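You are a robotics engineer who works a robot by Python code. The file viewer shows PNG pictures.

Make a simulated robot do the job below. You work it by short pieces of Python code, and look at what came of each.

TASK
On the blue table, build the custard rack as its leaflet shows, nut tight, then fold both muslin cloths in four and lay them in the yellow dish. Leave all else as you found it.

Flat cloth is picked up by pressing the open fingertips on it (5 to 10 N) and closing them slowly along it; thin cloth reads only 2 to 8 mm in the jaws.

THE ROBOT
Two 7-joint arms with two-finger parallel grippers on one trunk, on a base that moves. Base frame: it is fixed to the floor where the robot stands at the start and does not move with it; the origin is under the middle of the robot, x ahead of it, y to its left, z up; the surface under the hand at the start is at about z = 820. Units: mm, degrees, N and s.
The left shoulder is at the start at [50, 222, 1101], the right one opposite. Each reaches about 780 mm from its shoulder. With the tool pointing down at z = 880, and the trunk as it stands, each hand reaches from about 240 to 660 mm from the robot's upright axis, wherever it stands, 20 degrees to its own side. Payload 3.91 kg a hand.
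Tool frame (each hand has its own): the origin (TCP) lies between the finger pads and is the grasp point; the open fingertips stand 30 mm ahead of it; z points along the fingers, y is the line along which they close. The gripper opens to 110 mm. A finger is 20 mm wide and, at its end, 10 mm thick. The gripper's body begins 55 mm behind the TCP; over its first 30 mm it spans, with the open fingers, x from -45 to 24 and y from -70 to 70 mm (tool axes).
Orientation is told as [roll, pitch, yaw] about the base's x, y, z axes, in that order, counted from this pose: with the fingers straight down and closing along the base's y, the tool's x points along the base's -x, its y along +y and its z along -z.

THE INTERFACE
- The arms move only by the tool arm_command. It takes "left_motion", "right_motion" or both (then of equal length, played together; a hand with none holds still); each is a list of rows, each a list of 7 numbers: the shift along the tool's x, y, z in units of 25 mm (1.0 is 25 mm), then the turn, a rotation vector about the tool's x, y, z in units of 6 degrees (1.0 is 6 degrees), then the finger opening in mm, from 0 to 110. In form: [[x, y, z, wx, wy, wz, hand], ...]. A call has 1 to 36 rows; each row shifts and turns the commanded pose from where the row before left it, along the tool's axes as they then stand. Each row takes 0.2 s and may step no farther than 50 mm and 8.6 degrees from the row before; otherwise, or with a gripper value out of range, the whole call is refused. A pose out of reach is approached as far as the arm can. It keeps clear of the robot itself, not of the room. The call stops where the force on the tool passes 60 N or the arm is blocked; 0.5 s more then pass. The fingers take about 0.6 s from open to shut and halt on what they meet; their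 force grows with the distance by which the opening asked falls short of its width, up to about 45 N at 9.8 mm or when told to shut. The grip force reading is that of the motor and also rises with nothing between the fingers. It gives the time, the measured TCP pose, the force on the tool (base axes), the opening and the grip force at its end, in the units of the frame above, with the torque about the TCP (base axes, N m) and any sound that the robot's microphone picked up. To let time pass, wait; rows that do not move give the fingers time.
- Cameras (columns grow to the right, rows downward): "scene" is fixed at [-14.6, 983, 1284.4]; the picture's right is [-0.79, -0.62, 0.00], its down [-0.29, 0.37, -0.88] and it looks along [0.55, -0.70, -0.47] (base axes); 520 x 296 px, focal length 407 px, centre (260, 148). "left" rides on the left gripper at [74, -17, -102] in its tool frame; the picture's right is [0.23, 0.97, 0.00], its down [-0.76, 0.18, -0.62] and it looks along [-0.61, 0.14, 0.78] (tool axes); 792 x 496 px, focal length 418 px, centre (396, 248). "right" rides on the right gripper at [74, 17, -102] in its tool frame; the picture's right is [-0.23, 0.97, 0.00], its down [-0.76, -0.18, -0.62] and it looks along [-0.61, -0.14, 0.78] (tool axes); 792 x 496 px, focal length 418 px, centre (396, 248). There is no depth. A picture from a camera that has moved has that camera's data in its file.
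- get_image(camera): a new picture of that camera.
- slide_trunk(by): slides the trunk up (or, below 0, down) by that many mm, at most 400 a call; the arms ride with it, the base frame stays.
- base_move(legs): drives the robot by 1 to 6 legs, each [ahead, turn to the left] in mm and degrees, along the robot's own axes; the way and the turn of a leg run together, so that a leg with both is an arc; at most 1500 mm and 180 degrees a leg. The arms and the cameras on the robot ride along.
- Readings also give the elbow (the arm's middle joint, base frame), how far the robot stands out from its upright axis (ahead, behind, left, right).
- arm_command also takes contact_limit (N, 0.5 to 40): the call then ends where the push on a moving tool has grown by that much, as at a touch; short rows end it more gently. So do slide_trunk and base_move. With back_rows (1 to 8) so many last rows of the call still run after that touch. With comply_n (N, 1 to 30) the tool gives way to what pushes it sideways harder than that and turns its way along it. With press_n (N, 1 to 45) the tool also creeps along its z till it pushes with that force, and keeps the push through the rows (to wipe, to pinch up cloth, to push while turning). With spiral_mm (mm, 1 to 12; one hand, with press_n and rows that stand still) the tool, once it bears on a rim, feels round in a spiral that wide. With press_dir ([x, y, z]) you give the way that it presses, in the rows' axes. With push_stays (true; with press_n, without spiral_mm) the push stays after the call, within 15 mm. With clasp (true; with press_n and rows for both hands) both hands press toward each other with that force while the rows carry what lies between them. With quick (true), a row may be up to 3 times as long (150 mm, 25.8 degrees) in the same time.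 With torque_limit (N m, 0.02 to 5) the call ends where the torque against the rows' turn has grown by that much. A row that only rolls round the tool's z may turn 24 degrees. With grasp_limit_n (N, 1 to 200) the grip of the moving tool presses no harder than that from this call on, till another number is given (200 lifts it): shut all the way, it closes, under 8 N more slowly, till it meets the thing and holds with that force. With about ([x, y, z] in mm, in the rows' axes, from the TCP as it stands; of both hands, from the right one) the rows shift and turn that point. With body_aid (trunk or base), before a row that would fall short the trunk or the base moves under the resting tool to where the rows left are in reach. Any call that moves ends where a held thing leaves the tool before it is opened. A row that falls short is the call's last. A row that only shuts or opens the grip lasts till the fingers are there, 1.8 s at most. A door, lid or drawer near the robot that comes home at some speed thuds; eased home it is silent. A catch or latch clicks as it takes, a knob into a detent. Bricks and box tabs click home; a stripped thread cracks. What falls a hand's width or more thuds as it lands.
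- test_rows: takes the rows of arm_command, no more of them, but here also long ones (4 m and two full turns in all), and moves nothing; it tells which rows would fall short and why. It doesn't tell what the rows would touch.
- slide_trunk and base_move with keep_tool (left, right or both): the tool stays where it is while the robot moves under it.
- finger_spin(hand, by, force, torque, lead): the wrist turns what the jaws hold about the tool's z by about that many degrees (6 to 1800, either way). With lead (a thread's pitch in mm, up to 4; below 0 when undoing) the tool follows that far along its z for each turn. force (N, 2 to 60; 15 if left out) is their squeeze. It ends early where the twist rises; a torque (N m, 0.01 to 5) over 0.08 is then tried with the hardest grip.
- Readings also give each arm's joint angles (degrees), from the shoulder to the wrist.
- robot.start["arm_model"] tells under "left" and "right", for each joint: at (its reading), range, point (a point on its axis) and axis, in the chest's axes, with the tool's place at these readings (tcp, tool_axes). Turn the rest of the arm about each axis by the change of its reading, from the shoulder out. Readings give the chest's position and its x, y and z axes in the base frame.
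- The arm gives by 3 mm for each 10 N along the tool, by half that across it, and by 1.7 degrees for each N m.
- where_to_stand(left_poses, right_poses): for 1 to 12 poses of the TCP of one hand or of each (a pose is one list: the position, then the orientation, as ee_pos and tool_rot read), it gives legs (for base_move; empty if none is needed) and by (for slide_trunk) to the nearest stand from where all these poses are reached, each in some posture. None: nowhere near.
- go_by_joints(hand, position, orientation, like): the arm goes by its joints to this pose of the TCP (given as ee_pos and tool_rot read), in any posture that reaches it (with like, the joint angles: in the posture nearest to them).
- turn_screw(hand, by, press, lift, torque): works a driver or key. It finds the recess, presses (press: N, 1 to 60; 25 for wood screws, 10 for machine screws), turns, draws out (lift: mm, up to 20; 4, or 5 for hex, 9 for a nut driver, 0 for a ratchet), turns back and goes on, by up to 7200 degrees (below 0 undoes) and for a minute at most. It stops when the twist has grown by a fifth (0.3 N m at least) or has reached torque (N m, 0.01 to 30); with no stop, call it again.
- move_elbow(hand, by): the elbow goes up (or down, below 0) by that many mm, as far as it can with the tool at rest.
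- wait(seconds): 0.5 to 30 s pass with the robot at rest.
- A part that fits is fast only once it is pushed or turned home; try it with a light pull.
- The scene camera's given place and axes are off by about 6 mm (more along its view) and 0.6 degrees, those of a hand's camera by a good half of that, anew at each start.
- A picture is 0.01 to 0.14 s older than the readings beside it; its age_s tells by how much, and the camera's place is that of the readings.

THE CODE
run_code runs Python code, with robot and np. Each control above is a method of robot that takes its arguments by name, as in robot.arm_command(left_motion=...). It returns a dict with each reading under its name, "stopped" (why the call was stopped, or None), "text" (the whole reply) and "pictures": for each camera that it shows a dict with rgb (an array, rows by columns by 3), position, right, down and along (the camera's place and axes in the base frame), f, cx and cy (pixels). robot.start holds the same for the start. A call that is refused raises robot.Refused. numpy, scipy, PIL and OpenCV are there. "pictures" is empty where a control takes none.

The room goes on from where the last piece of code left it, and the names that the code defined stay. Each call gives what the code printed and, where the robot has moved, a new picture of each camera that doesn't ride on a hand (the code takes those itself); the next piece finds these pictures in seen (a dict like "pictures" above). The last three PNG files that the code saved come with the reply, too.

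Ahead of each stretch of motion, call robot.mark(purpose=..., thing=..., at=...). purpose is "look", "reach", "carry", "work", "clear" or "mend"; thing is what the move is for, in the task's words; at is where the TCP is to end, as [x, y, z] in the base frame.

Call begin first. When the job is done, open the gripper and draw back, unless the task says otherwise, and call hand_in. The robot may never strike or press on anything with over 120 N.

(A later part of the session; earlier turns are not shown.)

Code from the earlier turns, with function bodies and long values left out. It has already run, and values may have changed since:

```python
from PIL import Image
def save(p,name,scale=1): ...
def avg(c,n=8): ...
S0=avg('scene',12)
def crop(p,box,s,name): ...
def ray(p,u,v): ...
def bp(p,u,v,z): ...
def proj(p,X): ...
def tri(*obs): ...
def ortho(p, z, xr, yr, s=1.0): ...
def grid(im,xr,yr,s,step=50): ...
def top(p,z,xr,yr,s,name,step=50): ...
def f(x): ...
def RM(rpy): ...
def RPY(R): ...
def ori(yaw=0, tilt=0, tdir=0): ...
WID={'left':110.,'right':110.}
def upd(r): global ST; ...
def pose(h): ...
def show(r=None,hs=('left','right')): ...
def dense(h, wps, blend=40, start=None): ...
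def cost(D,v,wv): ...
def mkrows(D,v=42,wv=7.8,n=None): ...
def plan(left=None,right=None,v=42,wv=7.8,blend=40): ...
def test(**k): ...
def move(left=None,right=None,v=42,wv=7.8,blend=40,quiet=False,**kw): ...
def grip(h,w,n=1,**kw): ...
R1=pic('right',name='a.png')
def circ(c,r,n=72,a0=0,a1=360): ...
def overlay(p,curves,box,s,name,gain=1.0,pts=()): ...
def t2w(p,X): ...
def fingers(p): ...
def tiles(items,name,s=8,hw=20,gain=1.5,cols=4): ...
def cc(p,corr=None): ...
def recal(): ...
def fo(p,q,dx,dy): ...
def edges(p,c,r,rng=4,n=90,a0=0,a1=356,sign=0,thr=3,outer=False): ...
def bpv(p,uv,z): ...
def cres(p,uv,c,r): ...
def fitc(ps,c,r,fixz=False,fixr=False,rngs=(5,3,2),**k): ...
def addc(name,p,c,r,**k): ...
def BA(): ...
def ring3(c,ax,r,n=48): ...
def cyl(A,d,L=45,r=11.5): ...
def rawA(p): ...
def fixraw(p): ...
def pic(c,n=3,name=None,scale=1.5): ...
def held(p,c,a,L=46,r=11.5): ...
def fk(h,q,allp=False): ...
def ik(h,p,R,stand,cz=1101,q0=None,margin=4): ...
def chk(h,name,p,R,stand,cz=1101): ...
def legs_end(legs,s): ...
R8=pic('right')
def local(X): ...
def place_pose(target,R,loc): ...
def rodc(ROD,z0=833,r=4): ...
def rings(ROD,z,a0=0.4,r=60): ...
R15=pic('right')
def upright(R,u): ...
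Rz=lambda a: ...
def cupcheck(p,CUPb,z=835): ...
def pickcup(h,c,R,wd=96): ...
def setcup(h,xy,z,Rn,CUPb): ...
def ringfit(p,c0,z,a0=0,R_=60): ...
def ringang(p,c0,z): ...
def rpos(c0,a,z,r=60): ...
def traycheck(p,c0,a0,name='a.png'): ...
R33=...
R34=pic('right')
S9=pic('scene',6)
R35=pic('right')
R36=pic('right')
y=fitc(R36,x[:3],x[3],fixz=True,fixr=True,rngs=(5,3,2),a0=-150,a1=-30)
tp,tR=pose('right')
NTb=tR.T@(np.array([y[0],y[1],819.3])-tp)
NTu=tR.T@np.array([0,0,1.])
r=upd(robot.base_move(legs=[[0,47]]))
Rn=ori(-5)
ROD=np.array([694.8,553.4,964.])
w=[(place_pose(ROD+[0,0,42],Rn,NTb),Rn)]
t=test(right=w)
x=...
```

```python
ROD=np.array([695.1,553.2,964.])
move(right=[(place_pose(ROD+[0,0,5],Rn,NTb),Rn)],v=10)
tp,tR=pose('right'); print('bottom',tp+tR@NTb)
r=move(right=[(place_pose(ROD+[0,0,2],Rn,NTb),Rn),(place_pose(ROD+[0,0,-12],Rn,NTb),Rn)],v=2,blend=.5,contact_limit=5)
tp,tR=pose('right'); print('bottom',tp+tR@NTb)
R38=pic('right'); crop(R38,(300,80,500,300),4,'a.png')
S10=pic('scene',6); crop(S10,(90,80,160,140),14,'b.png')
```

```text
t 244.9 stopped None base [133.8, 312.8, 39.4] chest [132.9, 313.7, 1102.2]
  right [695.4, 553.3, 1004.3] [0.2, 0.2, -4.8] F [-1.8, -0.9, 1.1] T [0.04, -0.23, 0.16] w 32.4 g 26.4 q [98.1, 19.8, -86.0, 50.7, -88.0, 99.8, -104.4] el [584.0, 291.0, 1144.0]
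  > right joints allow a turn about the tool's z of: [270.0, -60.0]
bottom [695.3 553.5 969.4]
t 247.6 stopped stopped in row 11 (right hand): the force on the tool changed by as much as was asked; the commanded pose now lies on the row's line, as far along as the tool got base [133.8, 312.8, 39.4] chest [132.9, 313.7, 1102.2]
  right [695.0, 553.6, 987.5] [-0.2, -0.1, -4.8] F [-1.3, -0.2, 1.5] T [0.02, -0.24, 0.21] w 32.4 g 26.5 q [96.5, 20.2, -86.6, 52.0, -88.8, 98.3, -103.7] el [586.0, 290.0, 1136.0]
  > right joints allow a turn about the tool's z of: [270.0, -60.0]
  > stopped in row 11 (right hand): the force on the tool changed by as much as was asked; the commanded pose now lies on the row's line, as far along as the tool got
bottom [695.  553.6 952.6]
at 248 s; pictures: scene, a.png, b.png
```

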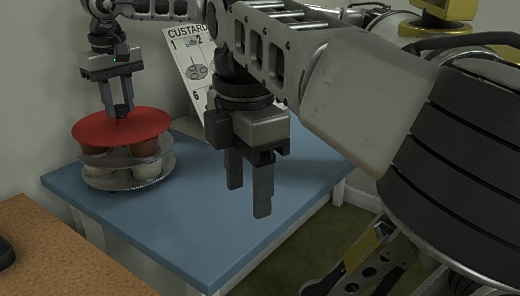

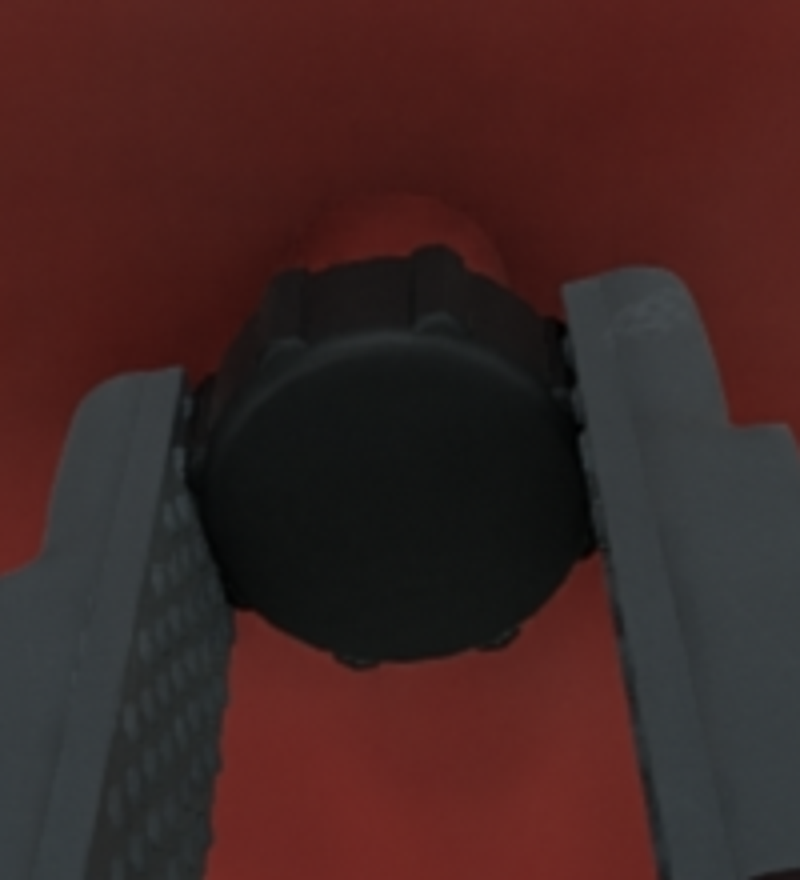

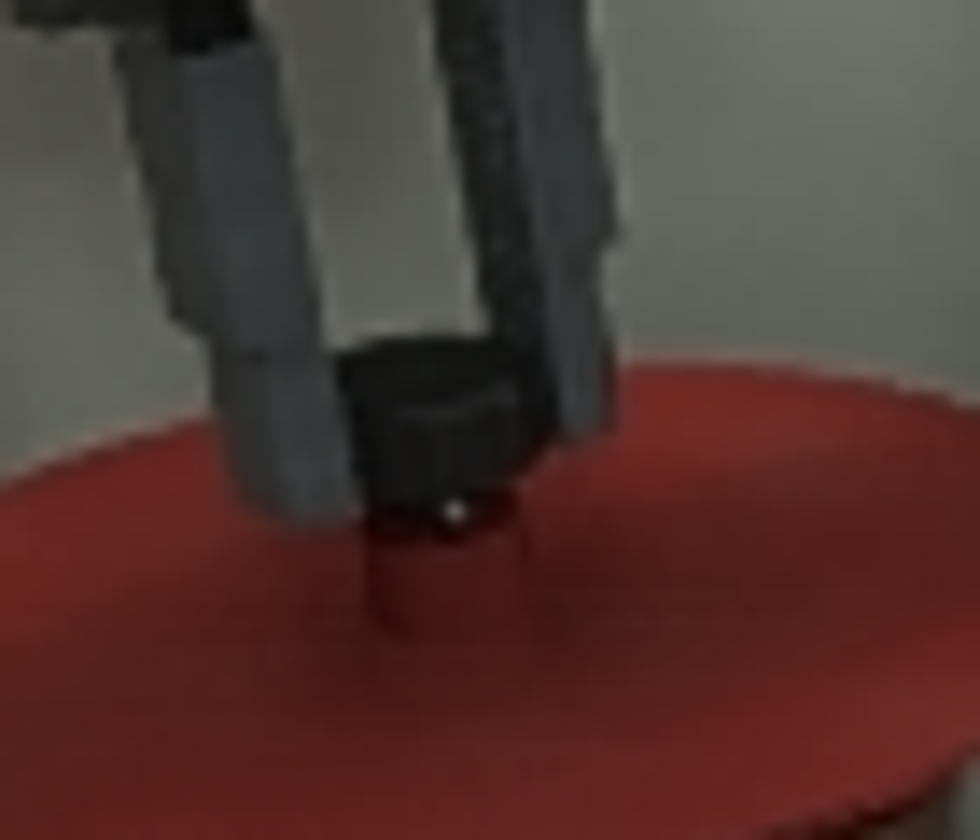

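```python
robot.mark(purpose='work',thing='nut',at=[695.,553.5,983.])
r=upd(robot.arm_command(right_motion=[[0,0,0,0,0,3.6,0]]*11,press_n=4,torque_limit=0.4)); show(r,['right'])
tp,tR=pose('right'); print('bottom',tp+tR@NTb)
```

```text
t 250.4 stopped None base [133.8, 312.8, 39.4] chest [133.0, 313.8, 1102.2]
  right [695.3, 553.3, 986.7] [-0.3, 0.1, 117.2] F [0.9, 2.6, 1.9] T [-0.11, -0.16, 0.16] w 32.4 g 26.3 q [96.6, 20.5, -87.0, 52.5, -88.6, 97.9, 134.6] el [586.0, 289.0, 1136.0]
  > right joints allow a turn about the tool's z of: [30.0, -300.0]
bottom [695.4 553.3 951.8]
at 250 s; pictures: scene
```

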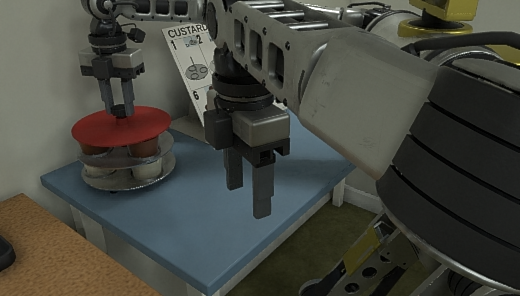

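```python
S11=pic('scene',6)
r=upd(robot.finger_spin(hand='right',by=1500,force=15,torque=0.6,lead=1.25)); show(r,['right'])
WID['right']=r['right_width']
tp,tR=pose('right'); print('bottom',tp+tR@NTb)
S12=pic('scene',6)
a=Image.fromarray(S11['rgb']).crop((60,85,190,200)).resize((780,690),Image.BICUBIC); b=Image.fromarray(S12['rgb']).crop((60,85,190,200)).resize((780,690),Image.BICUBIC)
Image.fromarray(np.hstack([np.array(a),np.array(b)])).save('a.png')
R39=pic('right',name='b.png')
```

```text
t 297.0 stopped the twist at the wrist rose to the torque asked for base [133.8, 312.8, 39.4] chest [132.9, 313.7, 1102.2]
  right [695.2, 553.5, 983.6] [0.1, -0.2, 160.7] F [-0.6, 1.0, 0.4] T [-0.25, 0.02, 0.11] w 50.5 g 0.1 q [94.5, 20.2, -82.8, 52.0, -91.9, 99.5, 90.7] el [586.0, 291.0, 1127.0]
  > fingers rolled: 856.0
  > strokes: 8
  > stopped: the twist at the wrist rose to the torque asked for
bottom [695.1 553.4 948.7]
at 297 s; pictures: scene, a.png, b.png
```

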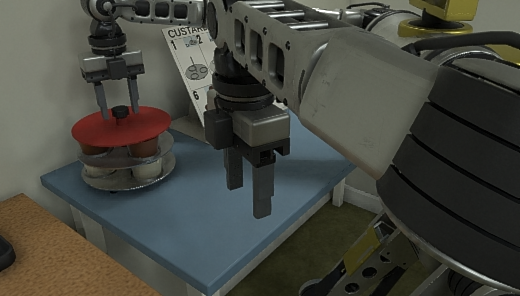

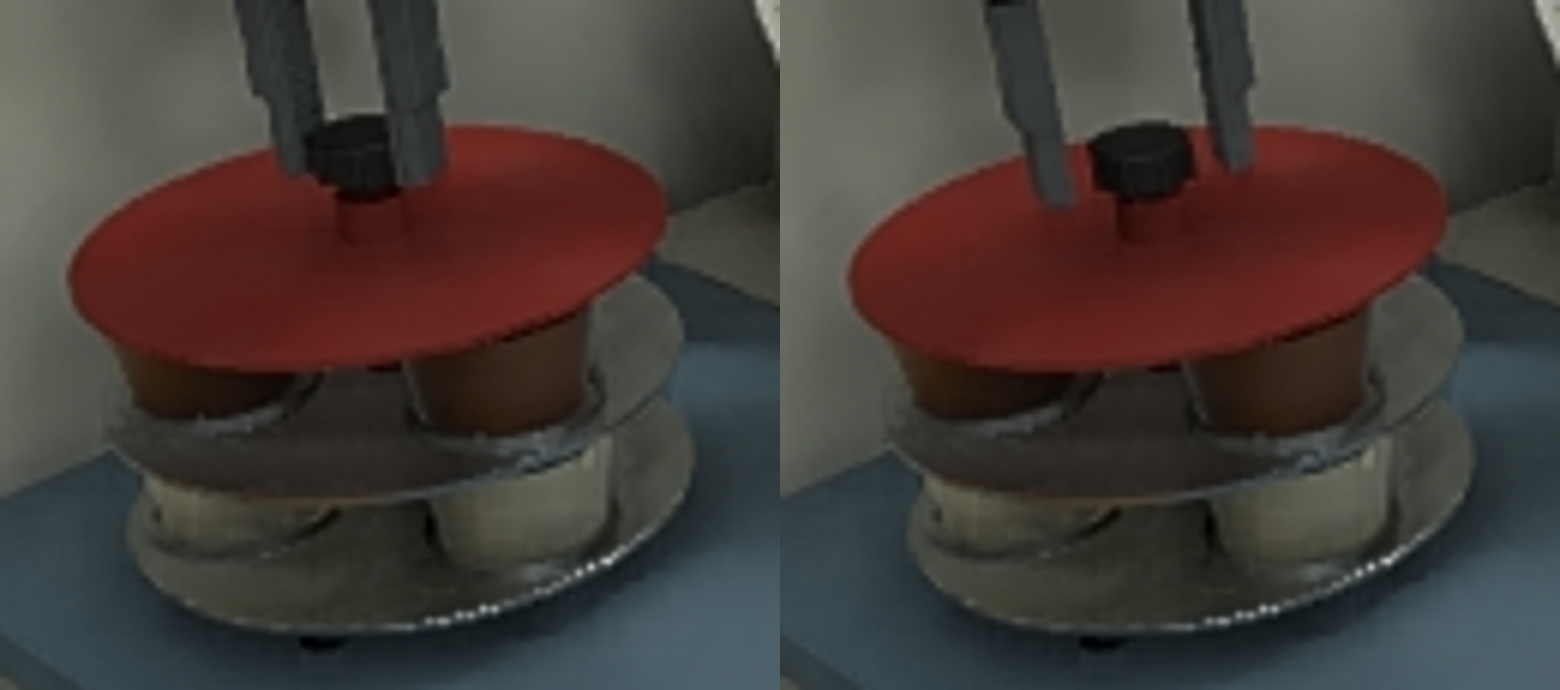

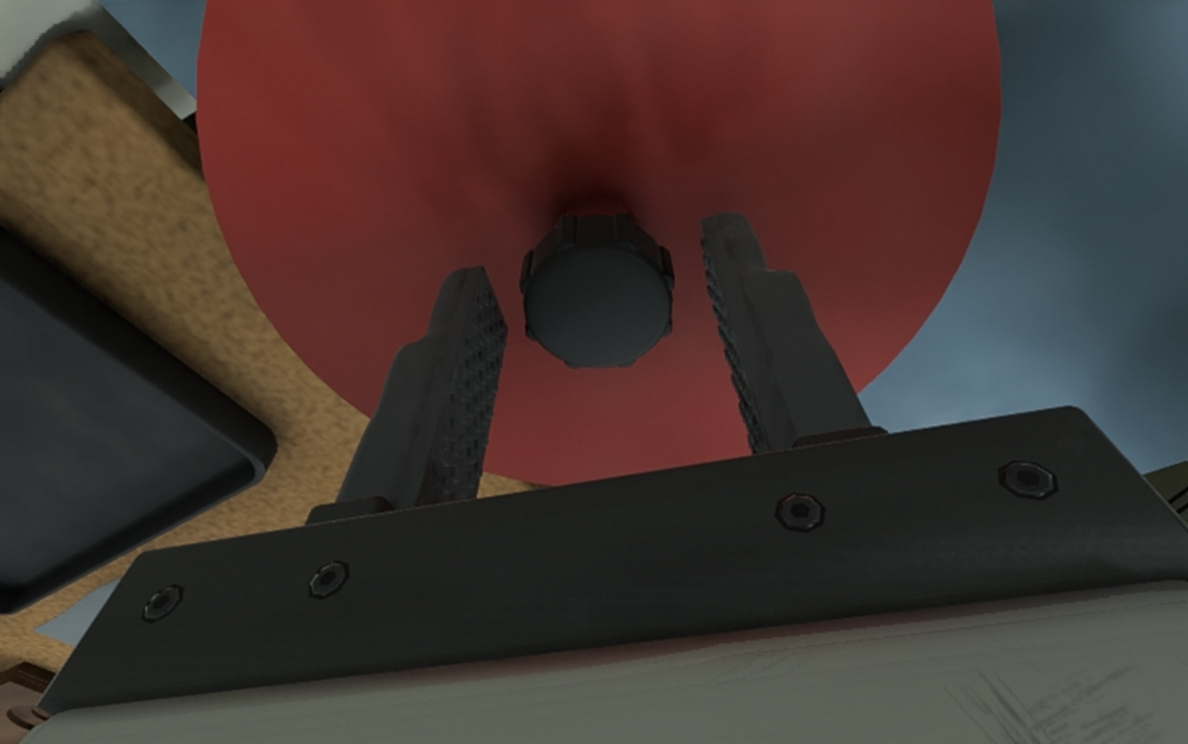

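```python
grip('right',0,grasp_limit_n=200)
r=upd(robot.arm_command(right_motion=[[0,0,0,0,0,0.3,0]]*12,torque_limit=0.95)); show(r,['right'])
R40=pic('right',name='b.png',scale=1)
S13=pic('scene',6)
a=Image.fromarray(S12['rgb']).crop((60,85,190,200)).resize((780,690),Image.BICUBIC); b=Image.fromarray(S13['rgb']).crop((60,85,190,200)).resize((780,690),Image.BICUBIC)
Image.fromarray(np.hstack([np.array(a),np.array(b)])).save('a.png')
```

```text
t 298.0 stopped None base [133.8, 312.8, 39.4] chest [132.9, 313.7, 1102.2]
  right [695.0, 553.6, 983.6] [0.1, -0.1, 160.8] F [-0.1, 0.3, 0.4] T [-0.22, 0.13, 0.17] w 32.4 g 45.2 q [94.5, 20.2, -82.8, 52.1, -91.9, 99.5, 90.7] el [586.0, 291.0, 1127.0]
  > right joints allow a turn about the tool's z of: [80.0, -260.0]
t 302.6 stopped None base [133.8, 312.8, 39.4] chest [132.9, 313.8, 1102.2]
  right [694.7, 554.0, 983.6] [-0.1, -0.2, 140.7] F [-1.9, 1.9, 0.5] T [0.07, -0.06, 0.76] w 32.1 g 44.3 q [94.4, 20.4, -82.6, 52.4, -92.1, 99.4, 111.0] el [587.0, 290.0, 1127.1]
  > right joints allow a turn about the tool's z of: [60.0, -280.0]
at 303 s; pictures: scene, b.png, a.png
```

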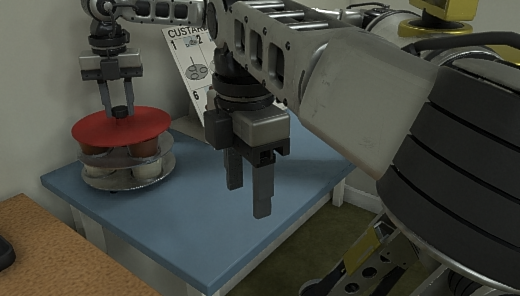

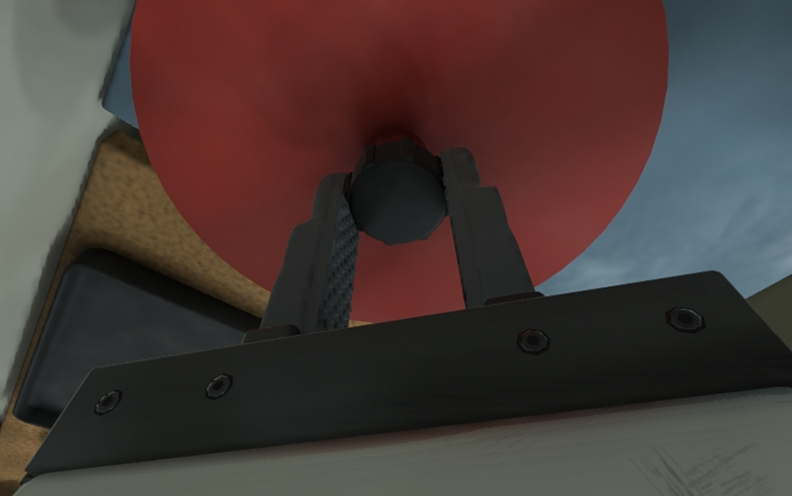

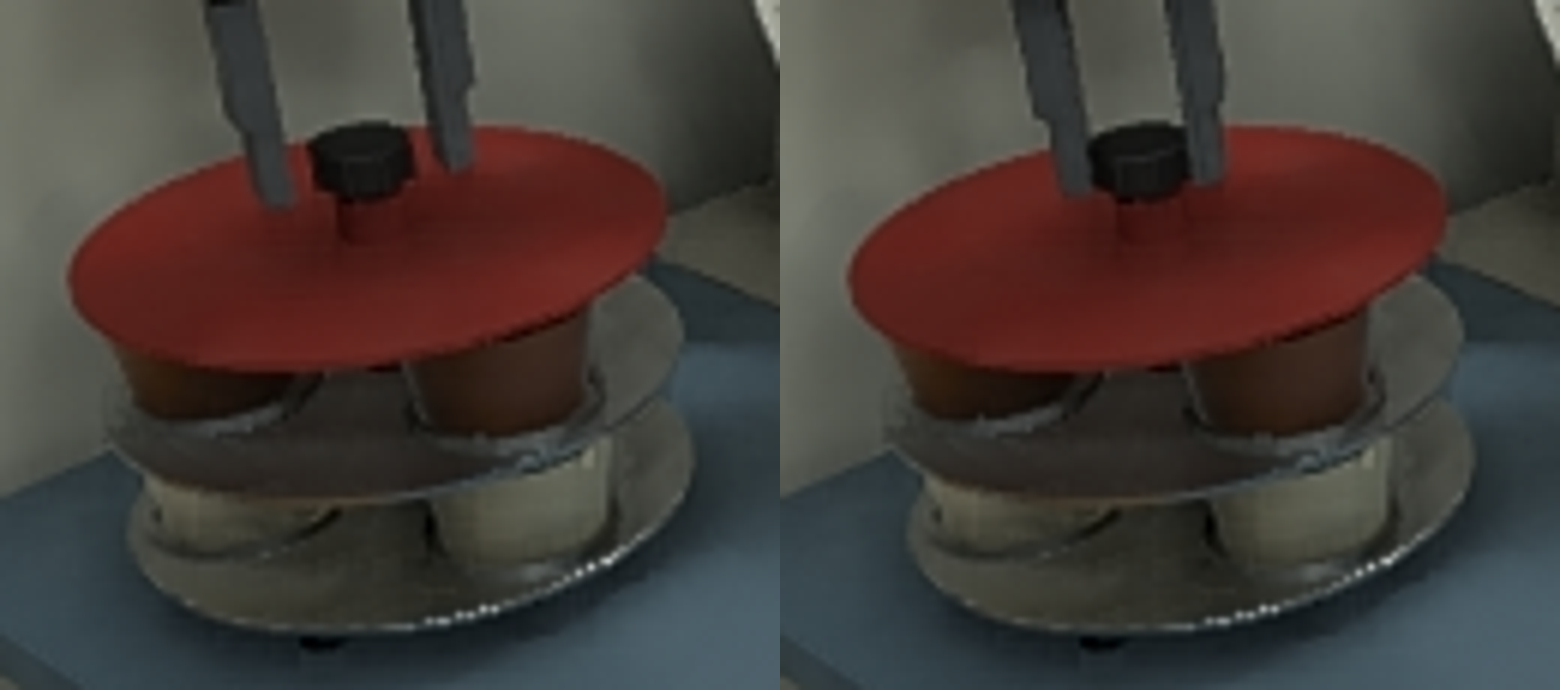

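```python
r=upd(robot.arm_command(right_motion=[[0,0,0,0,0,0.4,0]]*12,torque_limit=0.35)); show(r,['right'])
R41=pic('right',name='b.png',scale=1)
S14=pic('scene',6)
a=Image.fromarray(S13['rgb']).crop((60,85,190,200)).resize((780,690),Image.BICUBIC); b=Image.fromarray(S14['rgb']).crop((60,85,190,200)).resize((780,690),Image.BICUBIC)
Image.fromarray(np.hstack([np.array(a),np.array(b)])).save('a.png')
```

```text
t 305.7 stopped stopped in row 8 (right hand): the torque grew by the amount asked; the commanded pose is now the measured one base [133.7, 312.8, 39.4] chest [132.8, 313.7, 1102.2]
  right [695.0, 553.9, 983.8] [0.0, -0.3, 122.6] F [-1.6, 1.2, -0.2] T [-0.17, 0.03, -0.05] w 32.4 g 44.7 q [94.3, 20.3, -82.4, 52.2, -92.1, 99.5, 128.9] el [587.0, 290.0, 1126.0]
  > right joints allow a turn about the tool's z of: [40.0, -300.0]
  > stopped in row 8 (right hand): the torque grew by the amount asked; the commanded pose is now the measured one
at 306 s; pictures: scene, b.png, a.png
```

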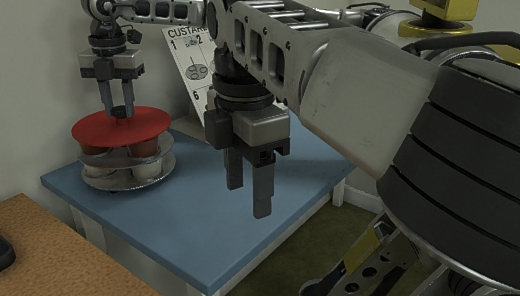

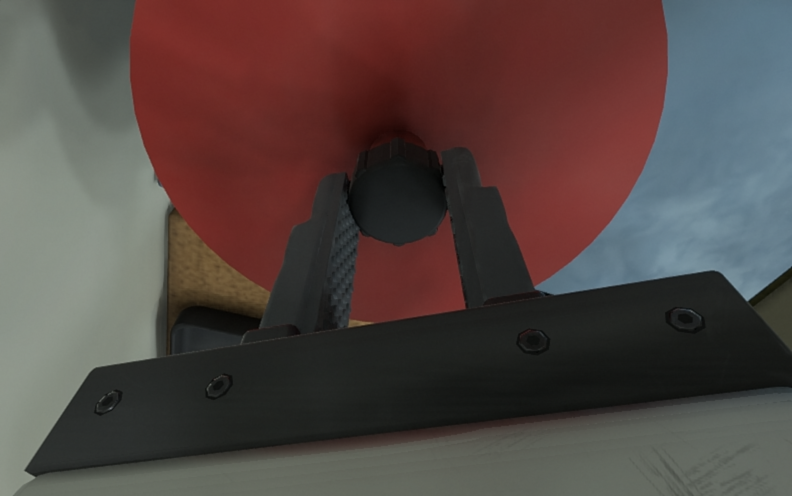

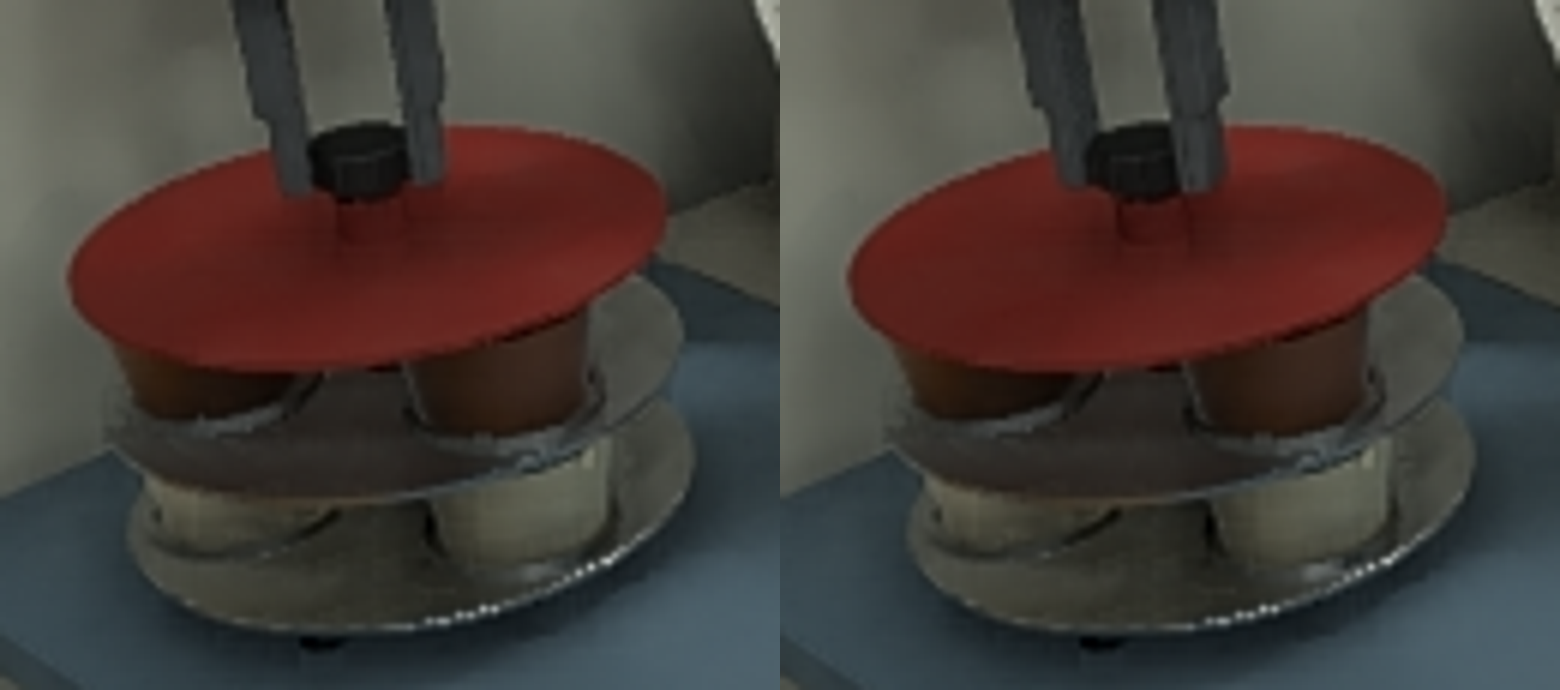

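```python
ims=[]
for p in (R39,R40,R41):
    im=ortho(p,966.5,(670,720),(528,578),10); ims.append(np.clip(255*(im/255.)**.45,0,255).astype(np.uint8))
Image.fromarray(np.hstack(ims)).save('a.png')
```

```text
at 306 s; pictures: a.png
```

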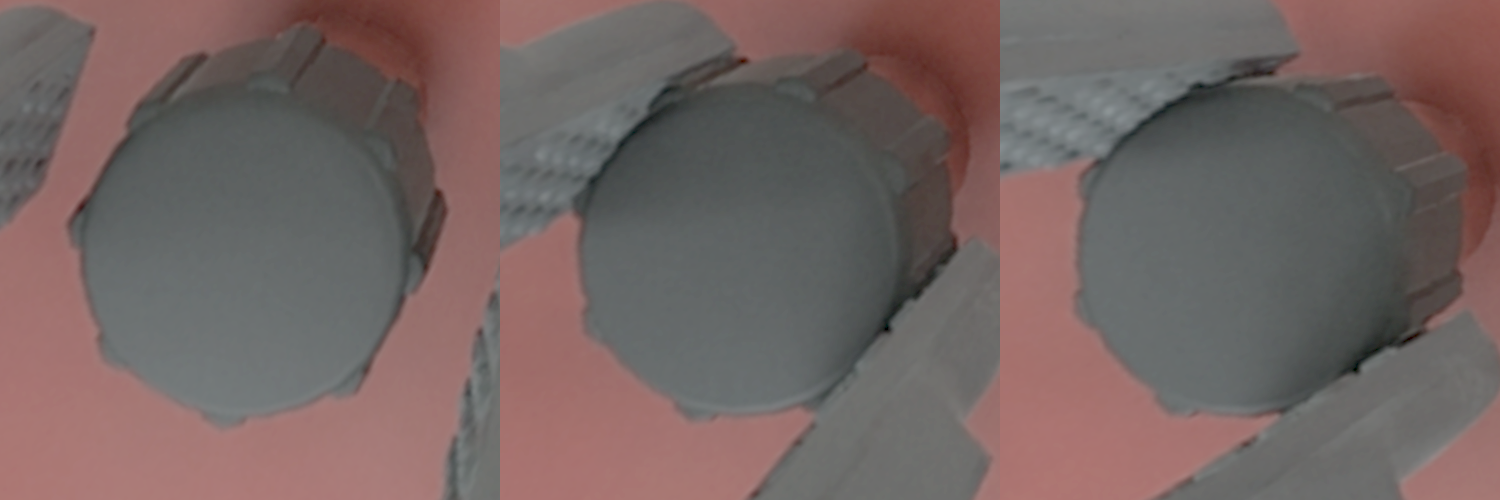

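```python
tp,tR=pose('right')
robot.mark(purpose='clear',thing='nut',at=[560.,400.,1060.])
grip('right',64)
move(right=[(tp+[0,0,60],ori(130)),([640,500,1060],ori(-170)),([560,400,1060],ori(-75),90)],v=36,blend=25)
# walls
o,d_=ray(S0,346.5,20); t_=(830-o[0])/d_[0]; print('wall corner',o+t_*d_)
print('floor/skirting',bp(S0,380+375/8,150+672/8,0),bp(S0,380+20/8,150+530/8,0))
print('skirting R33',bp(R33,10/1.5,335/1.5,0),bp(R33,390/1.5,288/1.5,0))
print('table corner',bp(R1,2/1.5,490/1.5,819.3))
top(R15,819.3,(300,830),(-760,-330),2,'a.png')
top(R8,830,(500,850),(-760,-100),2,'b.png')
```

```text
t 306.3 stopped None base [133.8, 312.8, 39.4] chest [132.9, 313.7, 1102.2]
  right [695.2, 553.8, 983.7] [0.0, -0.3, 123.2] F [-1.4, 1.1, -0.1] T [-0.23, -0.07, 0.17] w 64.5 g 0.2 q [94.3, 20.3, -82.4, 52.2, -92.1, 99.5, 128.3] el [587.0, 290.0, 1126.0]
  > right joints allow a turn about the tool's z of: [40.0, -300.0]
t 311.5 stopped None base [133.8, 312.8, 39.4] chest [132.9, 313.7, 1101.9]
  right [560.1, 399.8, 1060.7] [0.0, 0.0, -74.6] F [-0.2, 1.1, -0.1] T [-0.16, 0.11, 0.11] w 90.5 g 0.2 q [109.6, 51.3, -84.6, 110.6, -70.7, 104.7, -3.5] el [599.0, 125.0, 1171.0]
  > right joints allow a turn about the tool's z of: [180.0, -170.0]
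wall corner [ 830.  -707.3  944.9]
floor/skirting [ 308.9 -722.6    0. ] [ 534.1 -723.7    0. ]
skirting R33 [-867.3 -736.1    0. ] [ -63.6 -730.9    0. ]
table corner [ 334.8 -723.2  819.3]
at 312 s; pictures: scene, a.png, b.png
```

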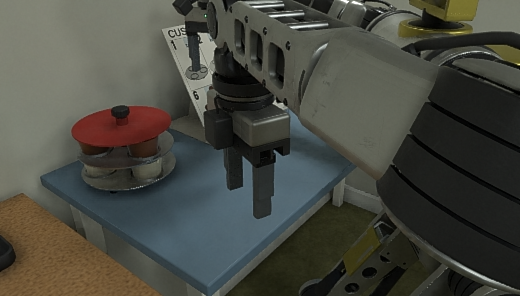

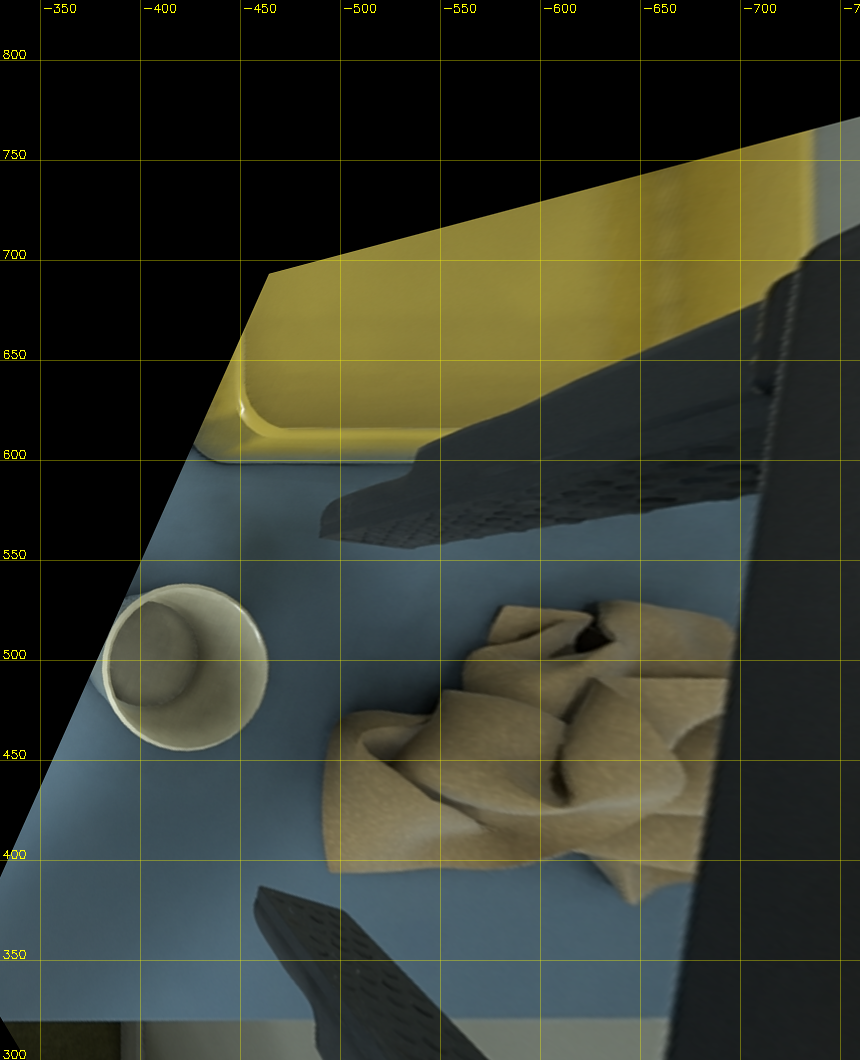

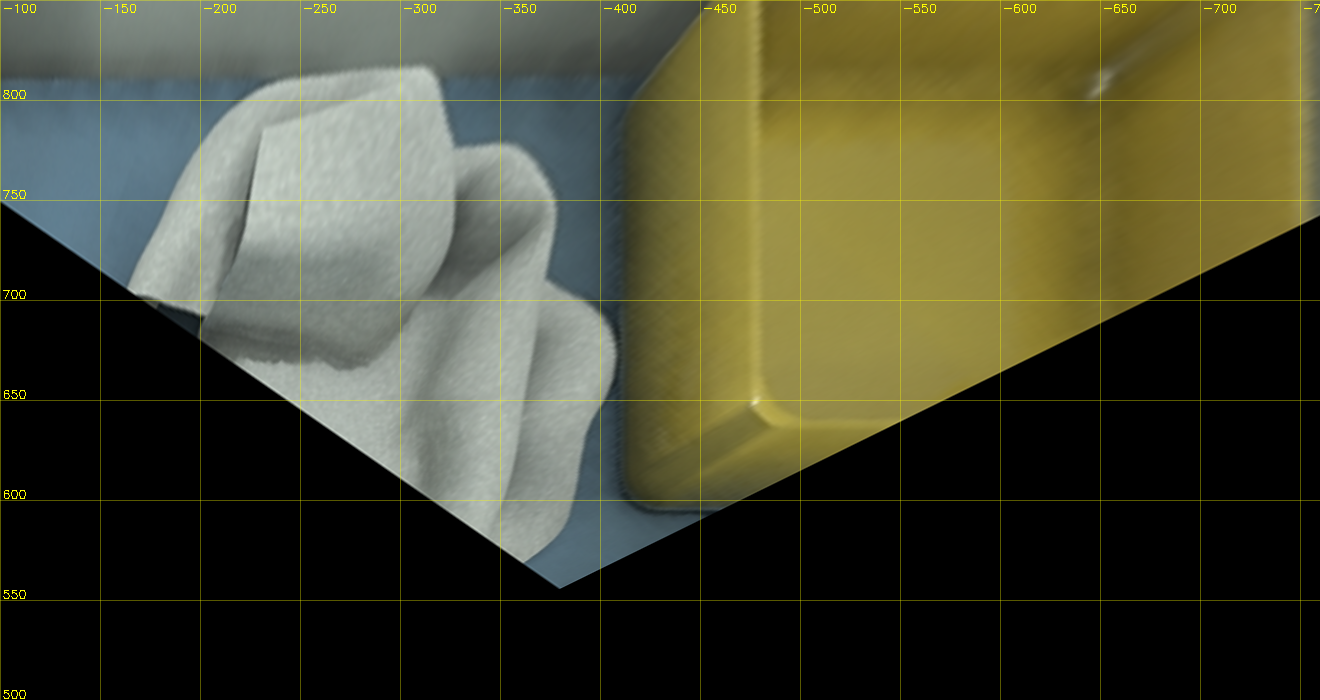

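```python
legs=[[-150,50.6],[-300,0],[0,-98],[70,0]]
print(legs_end(legs,(133,313.7,39.4)))
robot.mark(purpose='reach',thing='white muslin cloth',at=[595.,-195.,850.])
r=upd(robot.base_move(legs=legs)); show(r)
L22=pic('left',name='a.png'); R42=pic('right',name='b.png')
```

```text
[(71, 182, 90), (71, -118, 90), (71, -118, -8), (140, -127, -8)]
t 321.0 stopped None base [130.3, -130.1, -10.2] chest [128.9, -131.4, 1101.9]
  left [481.2, 3.6, 1020.4] [-0.2, 0.2, 18.3] F [-0.8, 2.0, -1.0] T [-0.18, -0.06, 0.14] w 59.4 g 0.0 q [120.1, 56.9, -99.5, 127.6, -67.2, 92.5, -81.4] el [415.0, 284.0, 1189.0]
  right [469.8, -402.8, 1060.4] [0.0, 0.1, -124.6] F [-0.4, 0.9, 0.9] T [-0.08, 0.04, -0.02] w 90.5 g 0.1 q [109.5, 51.4, -84.5, 110.7, -70.8, 104.6, -3.4] el [284.0, -610.0, 1171.0]
at 321 s; pictures: scene, a.png, b.png
```

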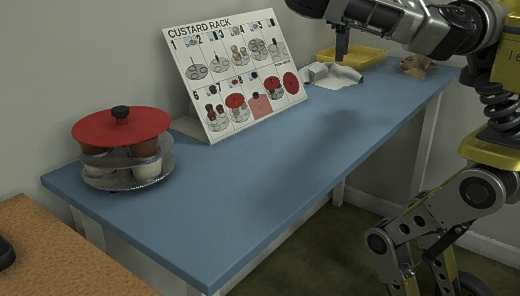

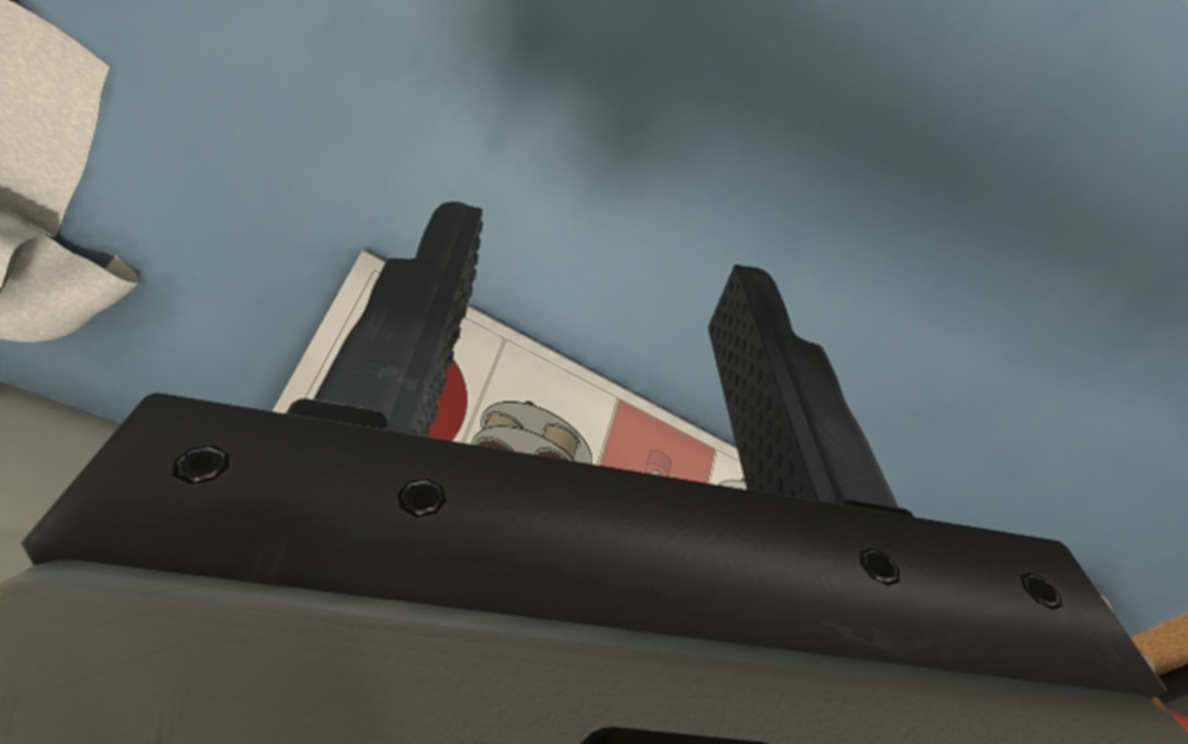

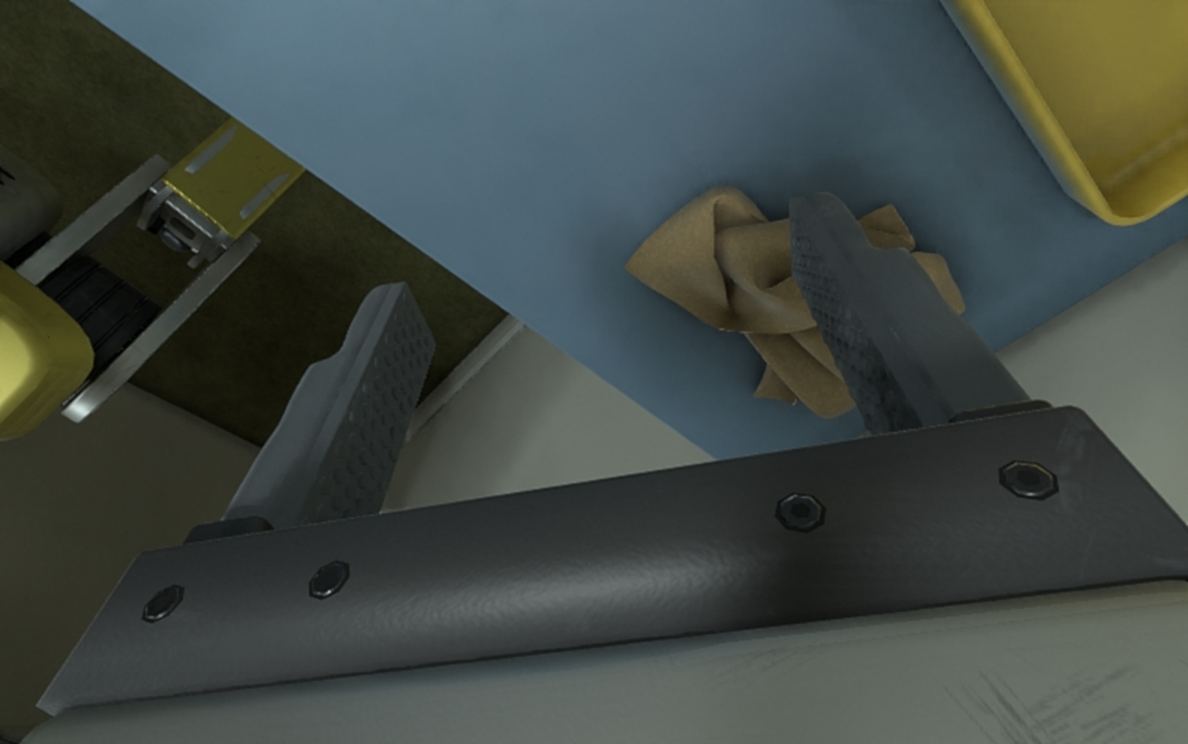

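```python
robot.mark(purpose='reach',thing='white muslin cloth',at=[600.,-330.,900.])
w=[([585,-300,1070],ori(-5),110)]
t=test(right=w)
if 'every row' in t['text']:
    move(right=w)
    R43=pic('right',4)
    Image.fromarray(R43['rgb'][:320,150:680]).rotate(180).resize((1590,960),Image.BICUBIC).save('a.png')
    top(R43,822,(530,830),(-470,-130),4,'b.png')
```

```text
17 rows: every row is in reach
t 324.8 stopped None base [130.6, -130.2, -10.2] chest [129.4, -131.5, 1102.4]
  right [585.4, -300.2, 1069.8] [0.2, 0.3, -5.0] F [-0.6, -0.2, -0.2] T [-0.04, 0.03, 0.08] w 108.3 g 0.1 q [106.4, 21.6, -84.3, 78.7, -76.7, 104.3, -125.9] el [389.0, -498.0, 1184.0]
  > right joints allow a turn about the tool's z of: [320.0, -40.0]
at 325 s; pictures: scene, a.png, b.png
```

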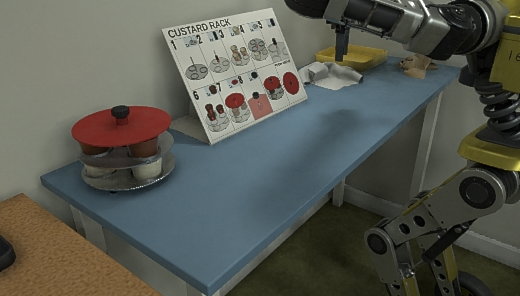

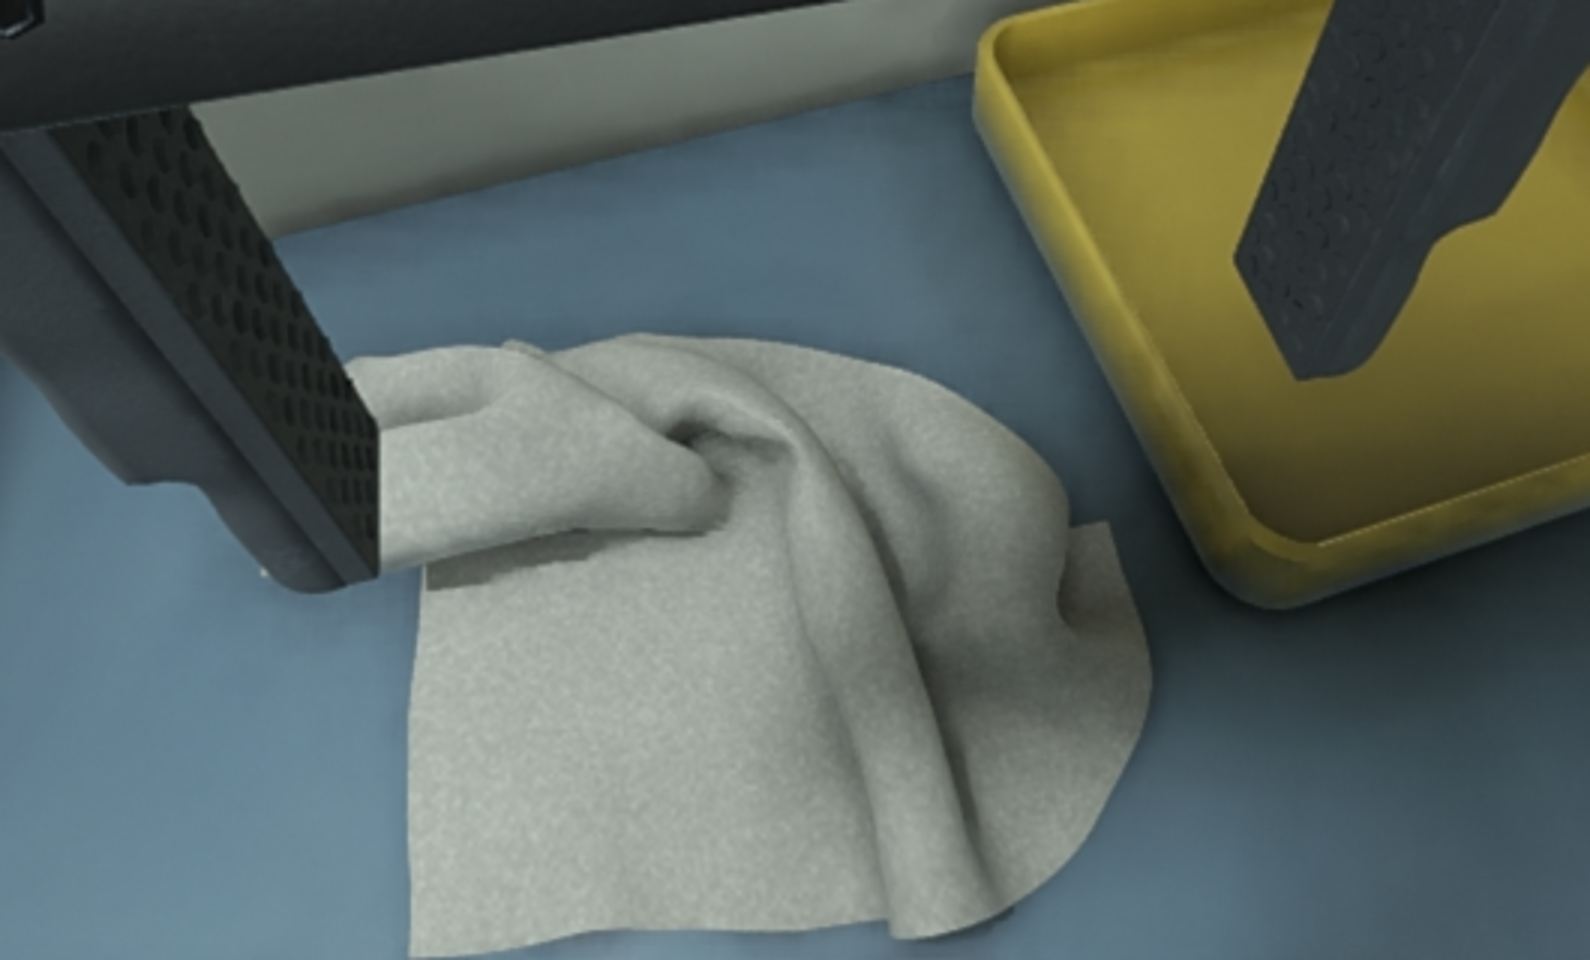

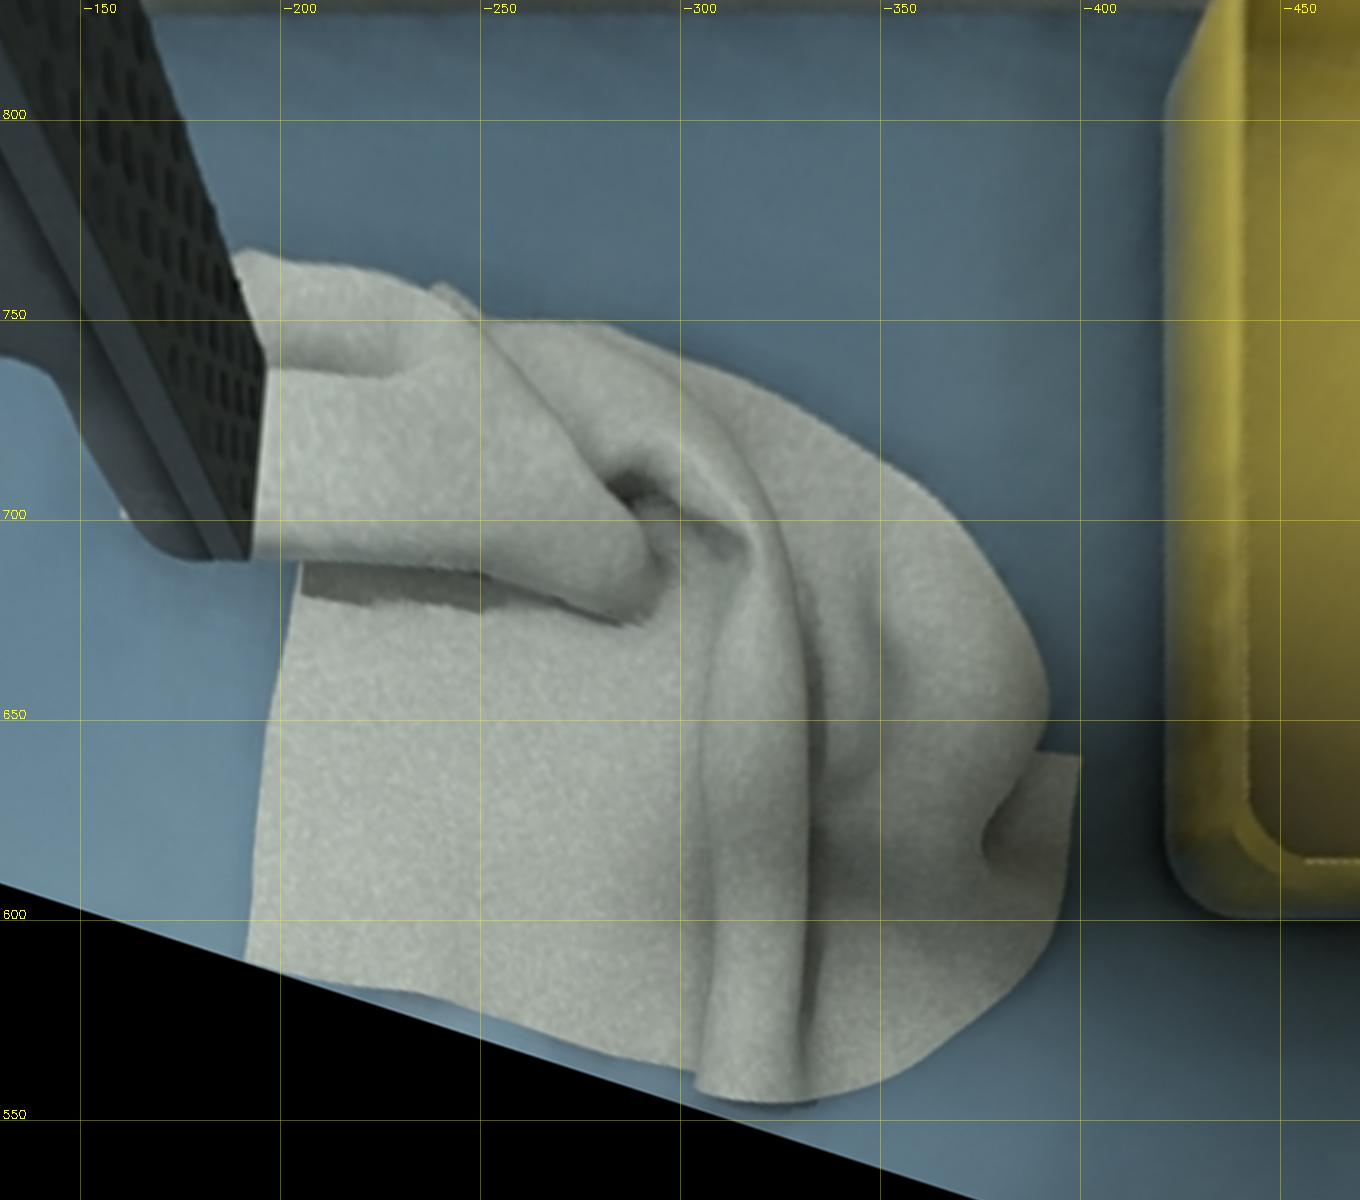

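```python
def dirv(a): return np.array([np.cos(np.radians(a)),np.sin(np.radians(a)),0])
Ac=np.array([589,-191,821.])
GA=Ac+21*dirv(-56)
wl=[([540,-120,985],ori(30),50),([GA[0],GA[1],905],ori(34),34)]
wr=[([620,-405,990],ori(-60),70),([622,-412,960],ori(-95),60)]
robot.mark(purpose='reach',thing='white muslin cloth',at=[float(GA[0]),float(GA[1]),851.])
t=test(left=wl,right=wr)
if 'every row' in t['text']:
    move(left=wl,right=wr,v=30)
    L23=pic('left'); R44=pic('right')
    top(L23,821,(540,680),(-280,-140),6,'a.png',10)
    top(R44,821,(560,700),(-460,-320),6,'b.png',10)
    save(R44,'c.png',1.5)
```

```text
13 rows: every row is in reach
t 327.7 stopped None base [130.6, -130.2, -10.2] chest [129.4, -131.4, 1101.3]
  left [600.7, -207.7, 904.8] [-0.2, 0.3, 33.7] F [-1.7, 0.2, -1.0] T [0.04, -0.22, 0.04] w 34.6 g 0.0 q [100.0, 11.1, -105.6, 79.1, -77.3, 78.4, -70.5] el [513.0, 63.0, 1147.0]
  right [622.3, -411.9, 960.2] [0.0, -0.2, -95.0] F [0.8, 2.5, 0.2] T [-0.35, 0.18, 0.03] w 60.8 g 0.0 q [98.3, 32.5, -94.2, 75.0, -83.5, 92.2, -53.1] el [368.0, -547.0, 1138.0]
  > left joints allow a turn about the tool's z of: [100.0, -260.0]
  > right joints allow a turn about the tool's z of: [220.0, -110.0]
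at 328 s; pictures: scene, a.png, b.png, c.png
```

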